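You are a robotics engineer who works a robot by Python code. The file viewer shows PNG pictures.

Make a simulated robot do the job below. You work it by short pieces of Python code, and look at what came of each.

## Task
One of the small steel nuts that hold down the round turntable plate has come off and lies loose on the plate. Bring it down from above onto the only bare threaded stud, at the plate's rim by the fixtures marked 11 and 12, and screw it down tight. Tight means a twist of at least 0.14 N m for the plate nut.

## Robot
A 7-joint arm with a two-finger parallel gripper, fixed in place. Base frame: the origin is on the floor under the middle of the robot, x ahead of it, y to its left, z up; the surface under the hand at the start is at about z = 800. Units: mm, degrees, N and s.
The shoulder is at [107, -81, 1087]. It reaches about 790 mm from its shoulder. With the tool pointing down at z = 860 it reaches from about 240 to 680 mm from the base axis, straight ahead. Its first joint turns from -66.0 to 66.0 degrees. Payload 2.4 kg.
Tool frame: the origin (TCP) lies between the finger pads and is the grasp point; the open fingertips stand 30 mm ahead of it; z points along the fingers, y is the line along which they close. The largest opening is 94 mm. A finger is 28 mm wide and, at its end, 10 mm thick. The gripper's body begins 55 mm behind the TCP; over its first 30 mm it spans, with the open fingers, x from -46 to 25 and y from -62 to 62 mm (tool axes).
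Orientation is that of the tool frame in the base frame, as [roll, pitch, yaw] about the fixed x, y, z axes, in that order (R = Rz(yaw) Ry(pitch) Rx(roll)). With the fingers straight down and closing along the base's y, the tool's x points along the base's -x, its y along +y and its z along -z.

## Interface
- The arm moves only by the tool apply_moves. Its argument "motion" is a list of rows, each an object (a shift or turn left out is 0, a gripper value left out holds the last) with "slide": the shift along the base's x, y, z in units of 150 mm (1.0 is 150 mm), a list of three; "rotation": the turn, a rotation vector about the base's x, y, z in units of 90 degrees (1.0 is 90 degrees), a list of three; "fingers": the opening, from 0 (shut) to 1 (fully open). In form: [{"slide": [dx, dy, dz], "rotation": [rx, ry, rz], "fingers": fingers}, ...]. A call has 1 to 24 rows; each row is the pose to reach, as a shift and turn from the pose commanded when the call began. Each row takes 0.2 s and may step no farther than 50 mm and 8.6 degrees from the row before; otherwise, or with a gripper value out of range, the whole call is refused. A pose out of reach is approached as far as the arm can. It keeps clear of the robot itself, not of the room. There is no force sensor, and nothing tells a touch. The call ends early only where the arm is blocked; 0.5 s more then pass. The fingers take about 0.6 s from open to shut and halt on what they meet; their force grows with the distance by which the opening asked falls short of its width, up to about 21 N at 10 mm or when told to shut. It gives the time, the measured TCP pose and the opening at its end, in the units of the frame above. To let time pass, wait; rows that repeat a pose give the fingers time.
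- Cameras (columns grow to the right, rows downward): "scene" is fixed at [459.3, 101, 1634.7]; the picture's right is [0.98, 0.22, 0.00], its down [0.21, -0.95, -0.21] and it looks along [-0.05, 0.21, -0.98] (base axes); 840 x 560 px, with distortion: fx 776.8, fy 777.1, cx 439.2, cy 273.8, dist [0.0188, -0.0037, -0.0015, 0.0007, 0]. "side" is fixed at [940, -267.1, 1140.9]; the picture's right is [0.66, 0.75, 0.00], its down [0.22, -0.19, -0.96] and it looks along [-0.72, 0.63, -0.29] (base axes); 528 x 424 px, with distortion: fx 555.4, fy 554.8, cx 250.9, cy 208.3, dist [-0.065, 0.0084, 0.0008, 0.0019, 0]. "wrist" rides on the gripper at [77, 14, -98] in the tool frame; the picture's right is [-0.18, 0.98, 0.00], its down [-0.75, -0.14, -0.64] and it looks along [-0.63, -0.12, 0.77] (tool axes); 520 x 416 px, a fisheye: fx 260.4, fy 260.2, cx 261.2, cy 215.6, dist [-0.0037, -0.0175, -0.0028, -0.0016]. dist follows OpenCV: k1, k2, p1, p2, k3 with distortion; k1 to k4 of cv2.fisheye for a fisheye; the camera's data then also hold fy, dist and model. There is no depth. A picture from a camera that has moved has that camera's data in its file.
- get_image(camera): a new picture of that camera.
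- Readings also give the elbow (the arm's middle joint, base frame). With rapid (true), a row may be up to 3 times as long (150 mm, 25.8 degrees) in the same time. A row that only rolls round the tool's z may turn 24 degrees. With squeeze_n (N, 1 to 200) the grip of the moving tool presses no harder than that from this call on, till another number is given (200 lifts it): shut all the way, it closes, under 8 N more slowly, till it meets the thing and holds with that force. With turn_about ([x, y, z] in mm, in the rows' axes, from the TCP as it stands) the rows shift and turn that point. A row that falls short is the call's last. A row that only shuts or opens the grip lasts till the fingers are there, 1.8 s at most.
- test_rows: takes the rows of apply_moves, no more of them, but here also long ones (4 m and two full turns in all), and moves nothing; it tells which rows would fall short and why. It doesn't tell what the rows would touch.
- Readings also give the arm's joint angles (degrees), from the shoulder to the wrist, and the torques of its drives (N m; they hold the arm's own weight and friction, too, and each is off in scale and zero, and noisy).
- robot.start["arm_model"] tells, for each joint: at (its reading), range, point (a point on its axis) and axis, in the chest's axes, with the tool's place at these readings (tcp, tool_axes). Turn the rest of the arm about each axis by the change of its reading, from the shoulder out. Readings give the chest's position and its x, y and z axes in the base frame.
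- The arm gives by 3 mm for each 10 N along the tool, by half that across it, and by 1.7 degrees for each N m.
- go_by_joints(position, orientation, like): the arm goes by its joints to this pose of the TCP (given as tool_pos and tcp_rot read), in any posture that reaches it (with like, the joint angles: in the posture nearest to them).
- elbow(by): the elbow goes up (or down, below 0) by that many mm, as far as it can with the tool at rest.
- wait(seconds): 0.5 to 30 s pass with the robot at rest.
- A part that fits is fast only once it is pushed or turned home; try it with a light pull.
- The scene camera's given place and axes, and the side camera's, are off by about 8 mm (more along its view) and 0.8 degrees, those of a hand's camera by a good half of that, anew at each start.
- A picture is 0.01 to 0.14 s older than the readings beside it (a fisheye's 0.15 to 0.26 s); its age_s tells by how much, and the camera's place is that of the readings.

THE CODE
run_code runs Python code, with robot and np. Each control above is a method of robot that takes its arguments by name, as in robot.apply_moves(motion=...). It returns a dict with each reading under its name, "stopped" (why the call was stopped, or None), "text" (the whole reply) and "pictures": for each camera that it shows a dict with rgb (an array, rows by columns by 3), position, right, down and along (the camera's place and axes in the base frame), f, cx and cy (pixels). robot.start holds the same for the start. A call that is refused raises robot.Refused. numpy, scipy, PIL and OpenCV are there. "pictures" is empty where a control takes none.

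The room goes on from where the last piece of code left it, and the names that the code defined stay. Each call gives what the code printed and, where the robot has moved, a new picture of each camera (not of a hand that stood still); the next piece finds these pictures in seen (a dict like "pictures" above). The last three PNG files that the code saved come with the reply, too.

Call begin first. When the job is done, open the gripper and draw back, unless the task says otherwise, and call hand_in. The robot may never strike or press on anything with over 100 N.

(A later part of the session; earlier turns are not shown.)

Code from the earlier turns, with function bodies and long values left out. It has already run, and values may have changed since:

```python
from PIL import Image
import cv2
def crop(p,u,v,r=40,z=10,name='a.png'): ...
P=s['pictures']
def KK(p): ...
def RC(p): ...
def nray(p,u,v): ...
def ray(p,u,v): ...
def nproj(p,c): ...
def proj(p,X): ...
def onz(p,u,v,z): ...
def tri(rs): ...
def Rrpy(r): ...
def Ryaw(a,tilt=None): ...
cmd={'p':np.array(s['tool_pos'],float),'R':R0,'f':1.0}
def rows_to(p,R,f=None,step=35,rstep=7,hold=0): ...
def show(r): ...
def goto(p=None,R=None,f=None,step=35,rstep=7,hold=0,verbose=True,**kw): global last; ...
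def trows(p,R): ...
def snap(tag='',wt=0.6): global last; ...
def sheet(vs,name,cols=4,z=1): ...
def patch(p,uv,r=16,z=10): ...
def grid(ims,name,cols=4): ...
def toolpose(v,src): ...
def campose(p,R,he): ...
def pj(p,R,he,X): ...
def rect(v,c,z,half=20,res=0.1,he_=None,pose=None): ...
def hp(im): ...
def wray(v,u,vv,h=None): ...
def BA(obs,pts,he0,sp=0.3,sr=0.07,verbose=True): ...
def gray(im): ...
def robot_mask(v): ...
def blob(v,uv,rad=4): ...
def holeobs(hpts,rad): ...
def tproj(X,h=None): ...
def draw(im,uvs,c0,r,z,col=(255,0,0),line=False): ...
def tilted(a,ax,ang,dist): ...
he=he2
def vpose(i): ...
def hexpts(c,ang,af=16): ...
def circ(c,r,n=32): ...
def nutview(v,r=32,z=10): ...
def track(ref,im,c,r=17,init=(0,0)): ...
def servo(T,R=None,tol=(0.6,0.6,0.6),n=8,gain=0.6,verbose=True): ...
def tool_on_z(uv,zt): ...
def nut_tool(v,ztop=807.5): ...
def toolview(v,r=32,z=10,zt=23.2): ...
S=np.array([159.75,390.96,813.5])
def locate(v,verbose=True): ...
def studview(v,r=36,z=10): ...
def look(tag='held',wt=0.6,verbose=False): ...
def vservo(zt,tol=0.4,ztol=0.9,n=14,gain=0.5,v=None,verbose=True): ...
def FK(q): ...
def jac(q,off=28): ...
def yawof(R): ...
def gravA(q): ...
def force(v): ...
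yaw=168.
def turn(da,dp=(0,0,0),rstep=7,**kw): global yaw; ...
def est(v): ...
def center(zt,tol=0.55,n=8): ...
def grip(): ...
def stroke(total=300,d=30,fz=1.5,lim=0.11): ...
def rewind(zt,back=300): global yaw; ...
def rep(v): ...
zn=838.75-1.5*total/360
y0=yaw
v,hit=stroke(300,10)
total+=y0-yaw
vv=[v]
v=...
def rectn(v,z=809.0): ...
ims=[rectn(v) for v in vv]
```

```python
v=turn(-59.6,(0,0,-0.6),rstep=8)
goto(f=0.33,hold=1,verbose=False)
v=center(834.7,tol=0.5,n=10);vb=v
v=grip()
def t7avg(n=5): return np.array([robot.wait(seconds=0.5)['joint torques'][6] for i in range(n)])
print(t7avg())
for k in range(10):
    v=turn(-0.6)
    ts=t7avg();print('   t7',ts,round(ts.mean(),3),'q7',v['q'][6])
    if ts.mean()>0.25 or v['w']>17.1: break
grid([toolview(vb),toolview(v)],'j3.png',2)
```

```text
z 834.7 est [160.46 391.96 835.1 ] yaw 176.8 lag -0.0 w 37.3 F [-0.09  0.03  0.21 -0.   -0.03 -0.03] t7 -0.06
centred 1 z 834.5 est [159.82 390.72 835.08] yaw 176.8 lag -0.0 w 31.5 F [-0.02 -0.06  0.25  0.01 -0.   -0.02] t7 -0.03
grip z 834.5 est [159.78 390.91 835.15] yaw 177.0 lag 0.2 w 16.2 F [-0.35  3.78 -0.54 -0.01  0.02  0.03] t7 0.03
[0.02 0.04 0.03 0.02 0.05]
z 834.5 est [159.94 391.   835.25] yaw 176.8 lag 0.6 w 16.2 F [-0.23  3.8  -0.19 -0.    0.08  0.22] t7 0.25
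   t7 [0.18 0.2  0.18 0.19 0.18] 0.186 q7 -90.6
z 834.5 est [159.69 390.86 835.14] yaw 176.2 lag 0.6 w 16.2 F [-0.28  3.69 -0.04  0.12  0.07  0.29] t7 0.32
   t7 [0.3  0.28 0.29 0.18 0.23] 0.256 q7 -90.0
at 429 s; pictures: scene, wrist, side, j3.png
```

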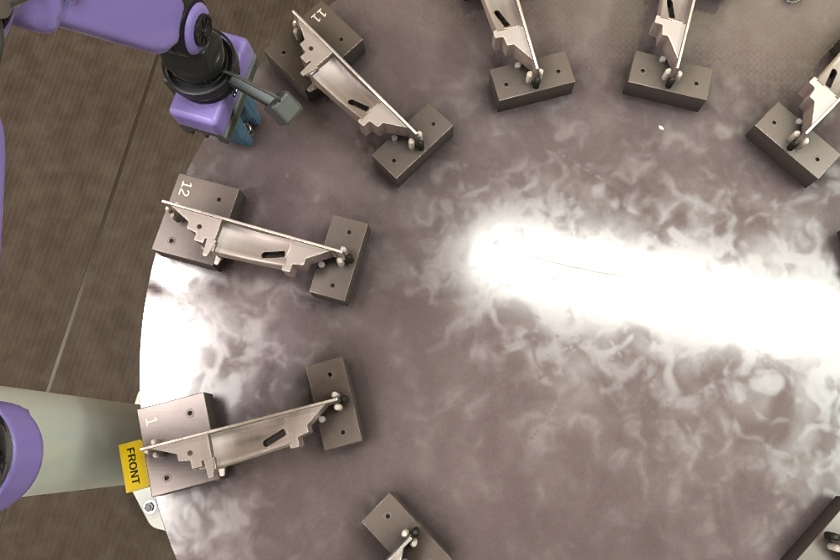

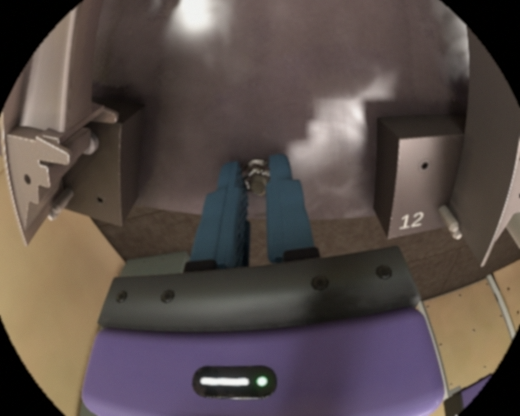

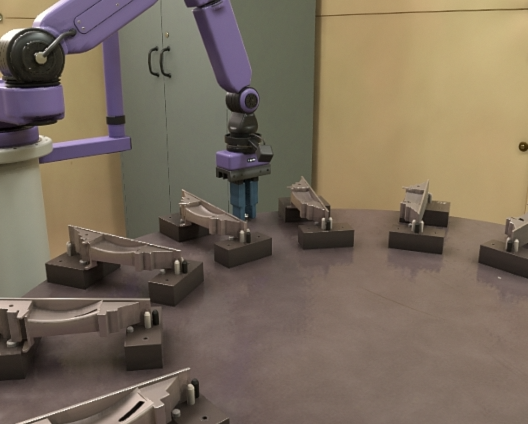

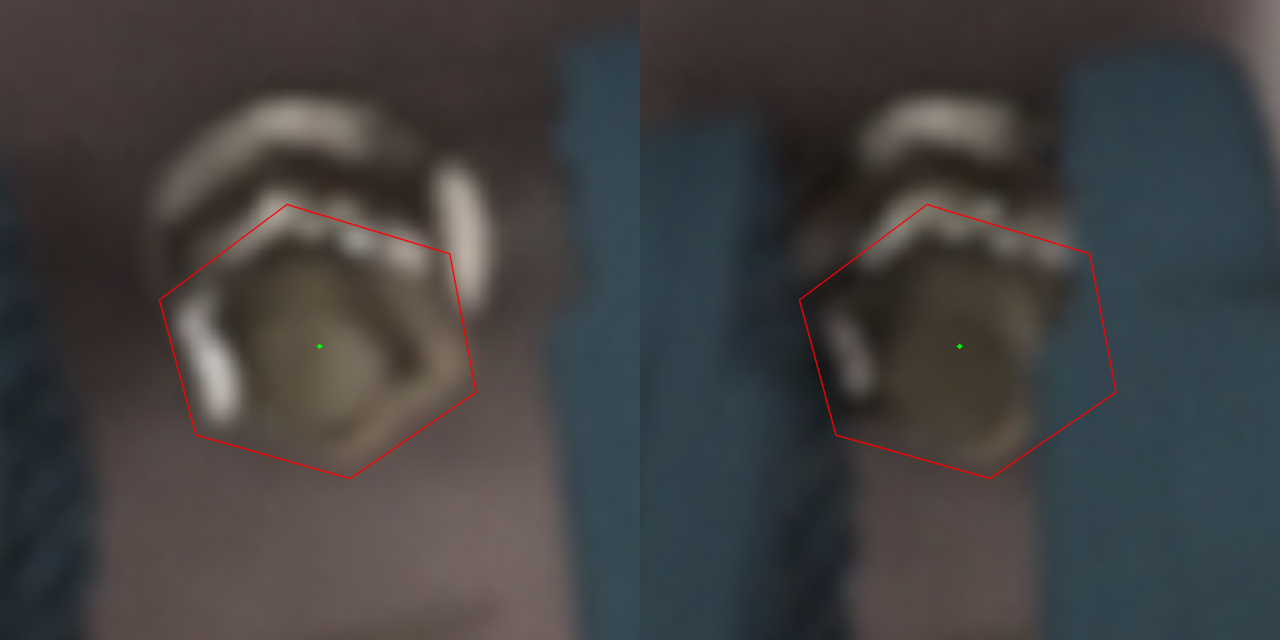

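```python
goto(f=0.42,hold=3,verbose=False);v=look();rep(v);ims=[toolview(v)]
goto(cmd['p']+[0,0,35],step=8);v=look();ims.append(patch(v['pic'],pj(v['lp'],v['lR'],he,S-[0,0,5])[0],32,10))
goto(cmd['p']*[1,1,0]+[0,0,1000],step=25)
goto(f=1.0,hold=3)
goto([300,150,1070],Ryaw(60),step=30)
goto([347.8,23.8,1077.5],Ryaw(0),step=30)
robot.wait(seconds=1)
sc=robot.get_image(camera='scene')['pictures']['scene'];sd=robot.get_image(camera='side')['pictures']['side']
ims+= [patch(sc,(245,130),32,10),patch(sd,(244,218),32,10)]
grid(ims,'k1.png',2)
d=np.abs(cv2.GaussianBlur(gray(sc['rgb']),(0,0),1)-cv2.GaussianBlur(gray(P['scene']['rgb']),(0,0),1))
Image.fromarray(np.clip(d*4,0,255).astype(np.uint8)).save('k2.png')
```

```text
z 834.5 est [159.77 390.38 835.04] yaw 175.6 lag 0.0 w 39.3 F [ 0.06  0.13 -0.2  -0.02 -0.   -0.01] t7 -0.02
t 432.1 pos [158.5, 391.9, 870.9] rot [179.9, 0.0, -4.4] w 39.3 stop None | cmd [158.52 390.77 869.51]
   q [-8.0, -78.0, 47.4, 106.6, 0.0, 26.1, -89.7] tq [0.41, 0.24, -11.33, -2.48, 0.01, -0.03, -0.02]
t 434.3 pos [158.0, 390.6, 998.5] rot [179.9, 0.0, -4.4] w 39.3 stop None | cmd [ 158.52  390.77 1000.  ]
   q [-9.4, -76.6, 27.7, 106.7, 0.0, 45.7, -89.8] tq [0.23, 0.42, -9.27, -4.72, 0.02, -0.07, -0.05]
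t 435.9 pos [158.1, 390.7, 998.4] rot [179.9, 0.0, -4.4] w 94.2 stop None | cmd [ 158.52  390.77 1000.  ]
   q [-9.4, -76.6, 27.7, 106.7, 0.0, 45.7, -89.8] tq [0.23, 0.15, -9.62, -4.43, -0.01, 0.0, -0.02]
t 439.8 pos [302.0, 148.3, 1070.8] rot [179.9, 0.1, -120.2] w 94.2 stop None | cmd [ 300.  150. 1070.]
   q [21.2, -69.2, 1.7, 125.4, 0.1, 52.8, -12.0] tq [-0.19, -0.18, -6.07, -4.36, -0.09, -0.02, 0.05]
t 442.0 pos [348.3, 23.4, 1077.5] rot [179.9, 0.0, -180.0] w 94.2 stop None | cmd [ 347.8   23.8 1077.5]
   q [31.6, -53.2, -1.4, 127.3, 0.1, 54.1, 21.4] tq [0.09, 0.24, -5.1, -5.01, -0.06, -0.11, -0.05]
at 443 s; pictures: scene, wrist, side, k1.png, k2.png
```

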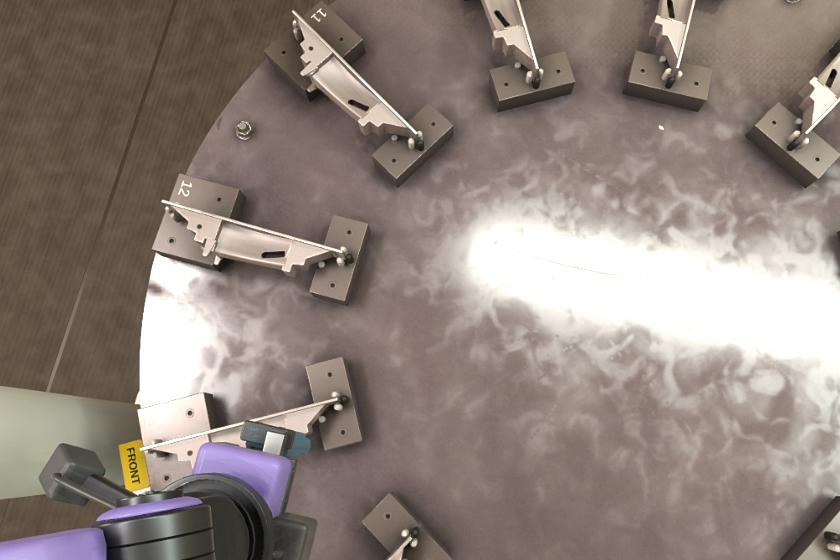

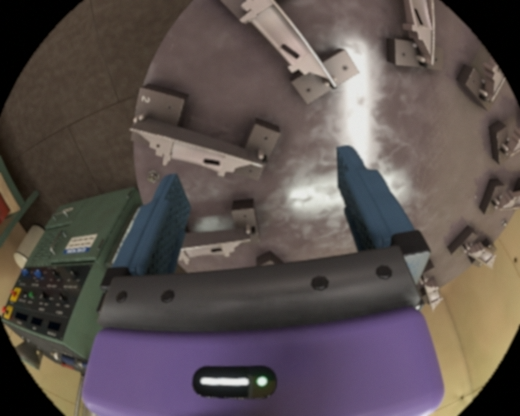

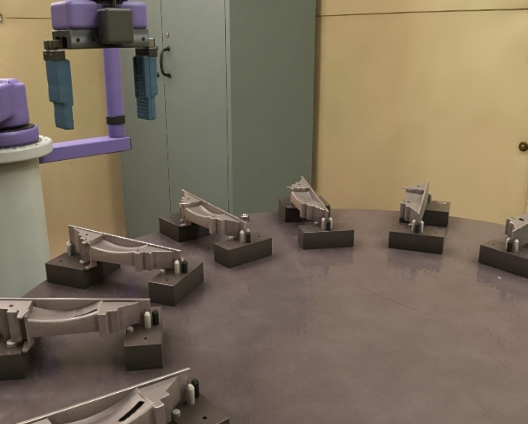

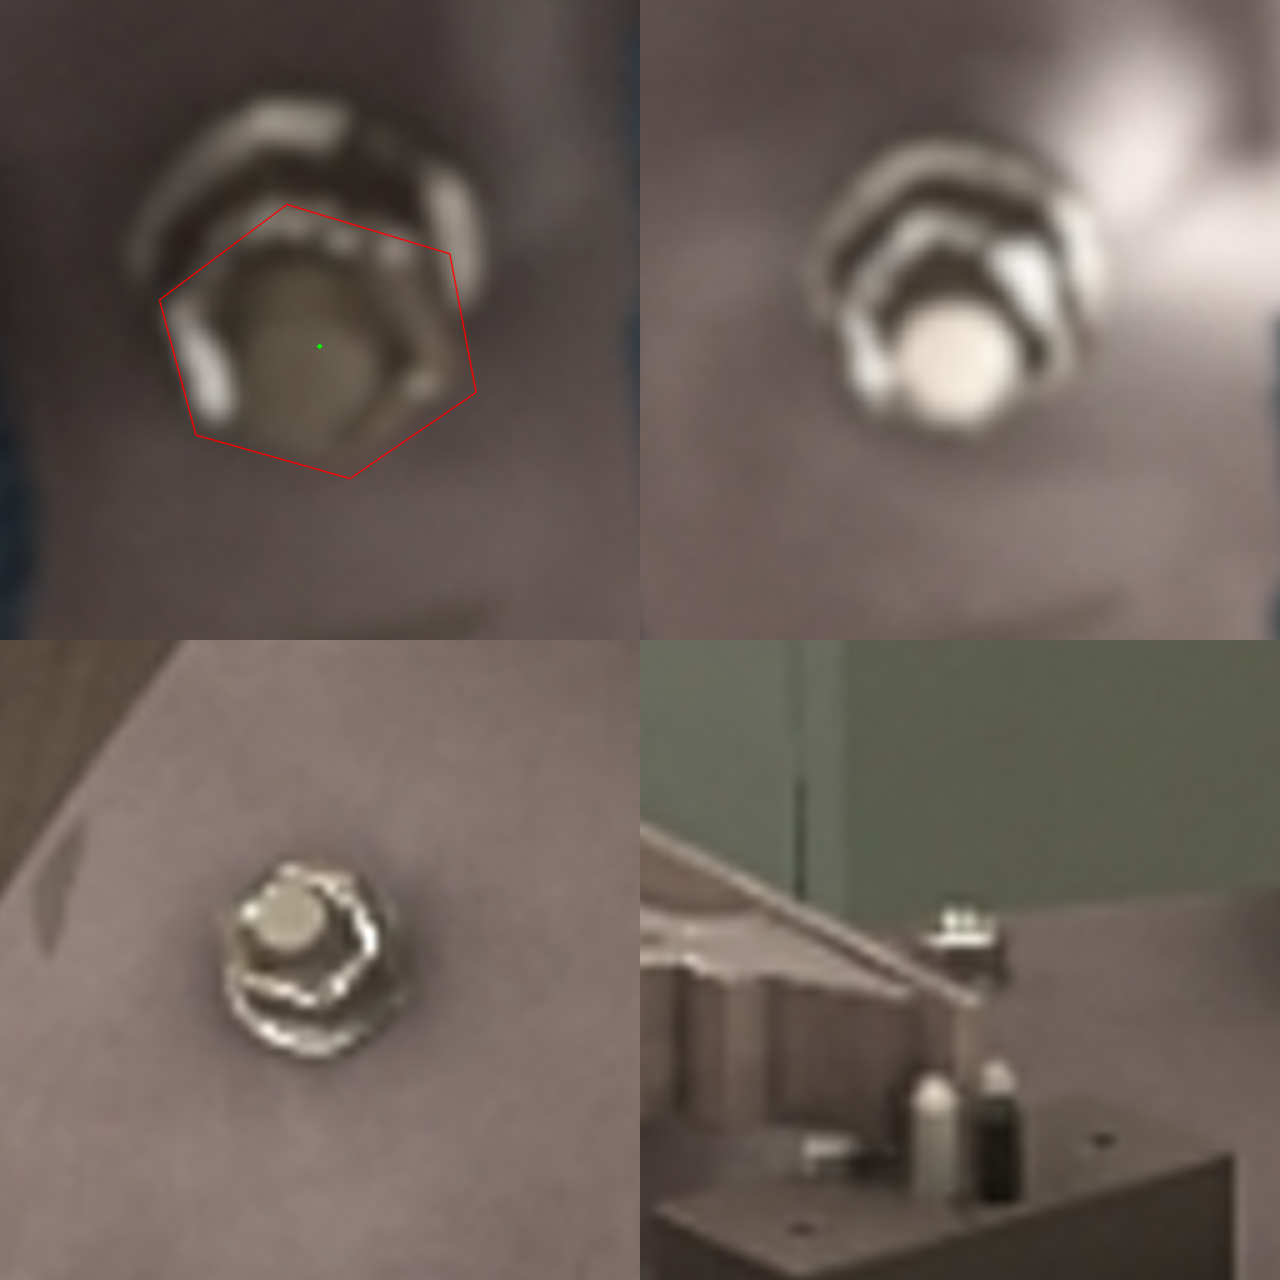

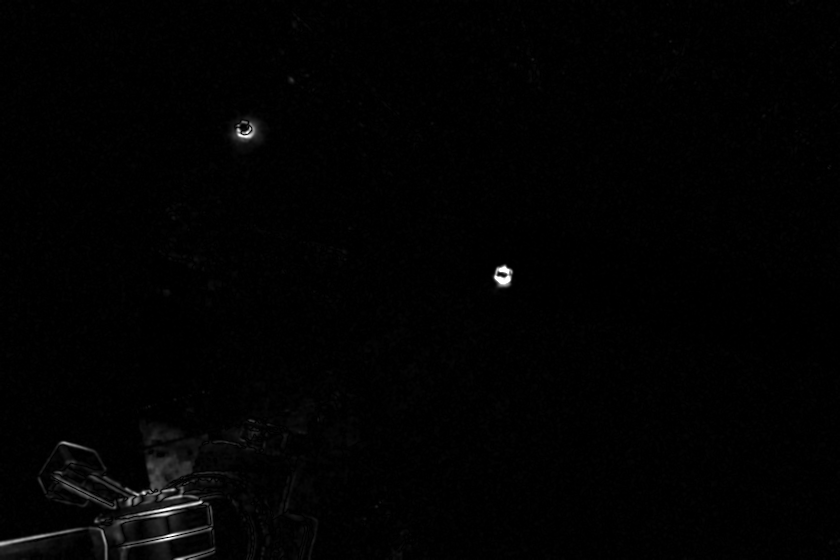

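Request:
hand_in()

```text
Handed in.
```

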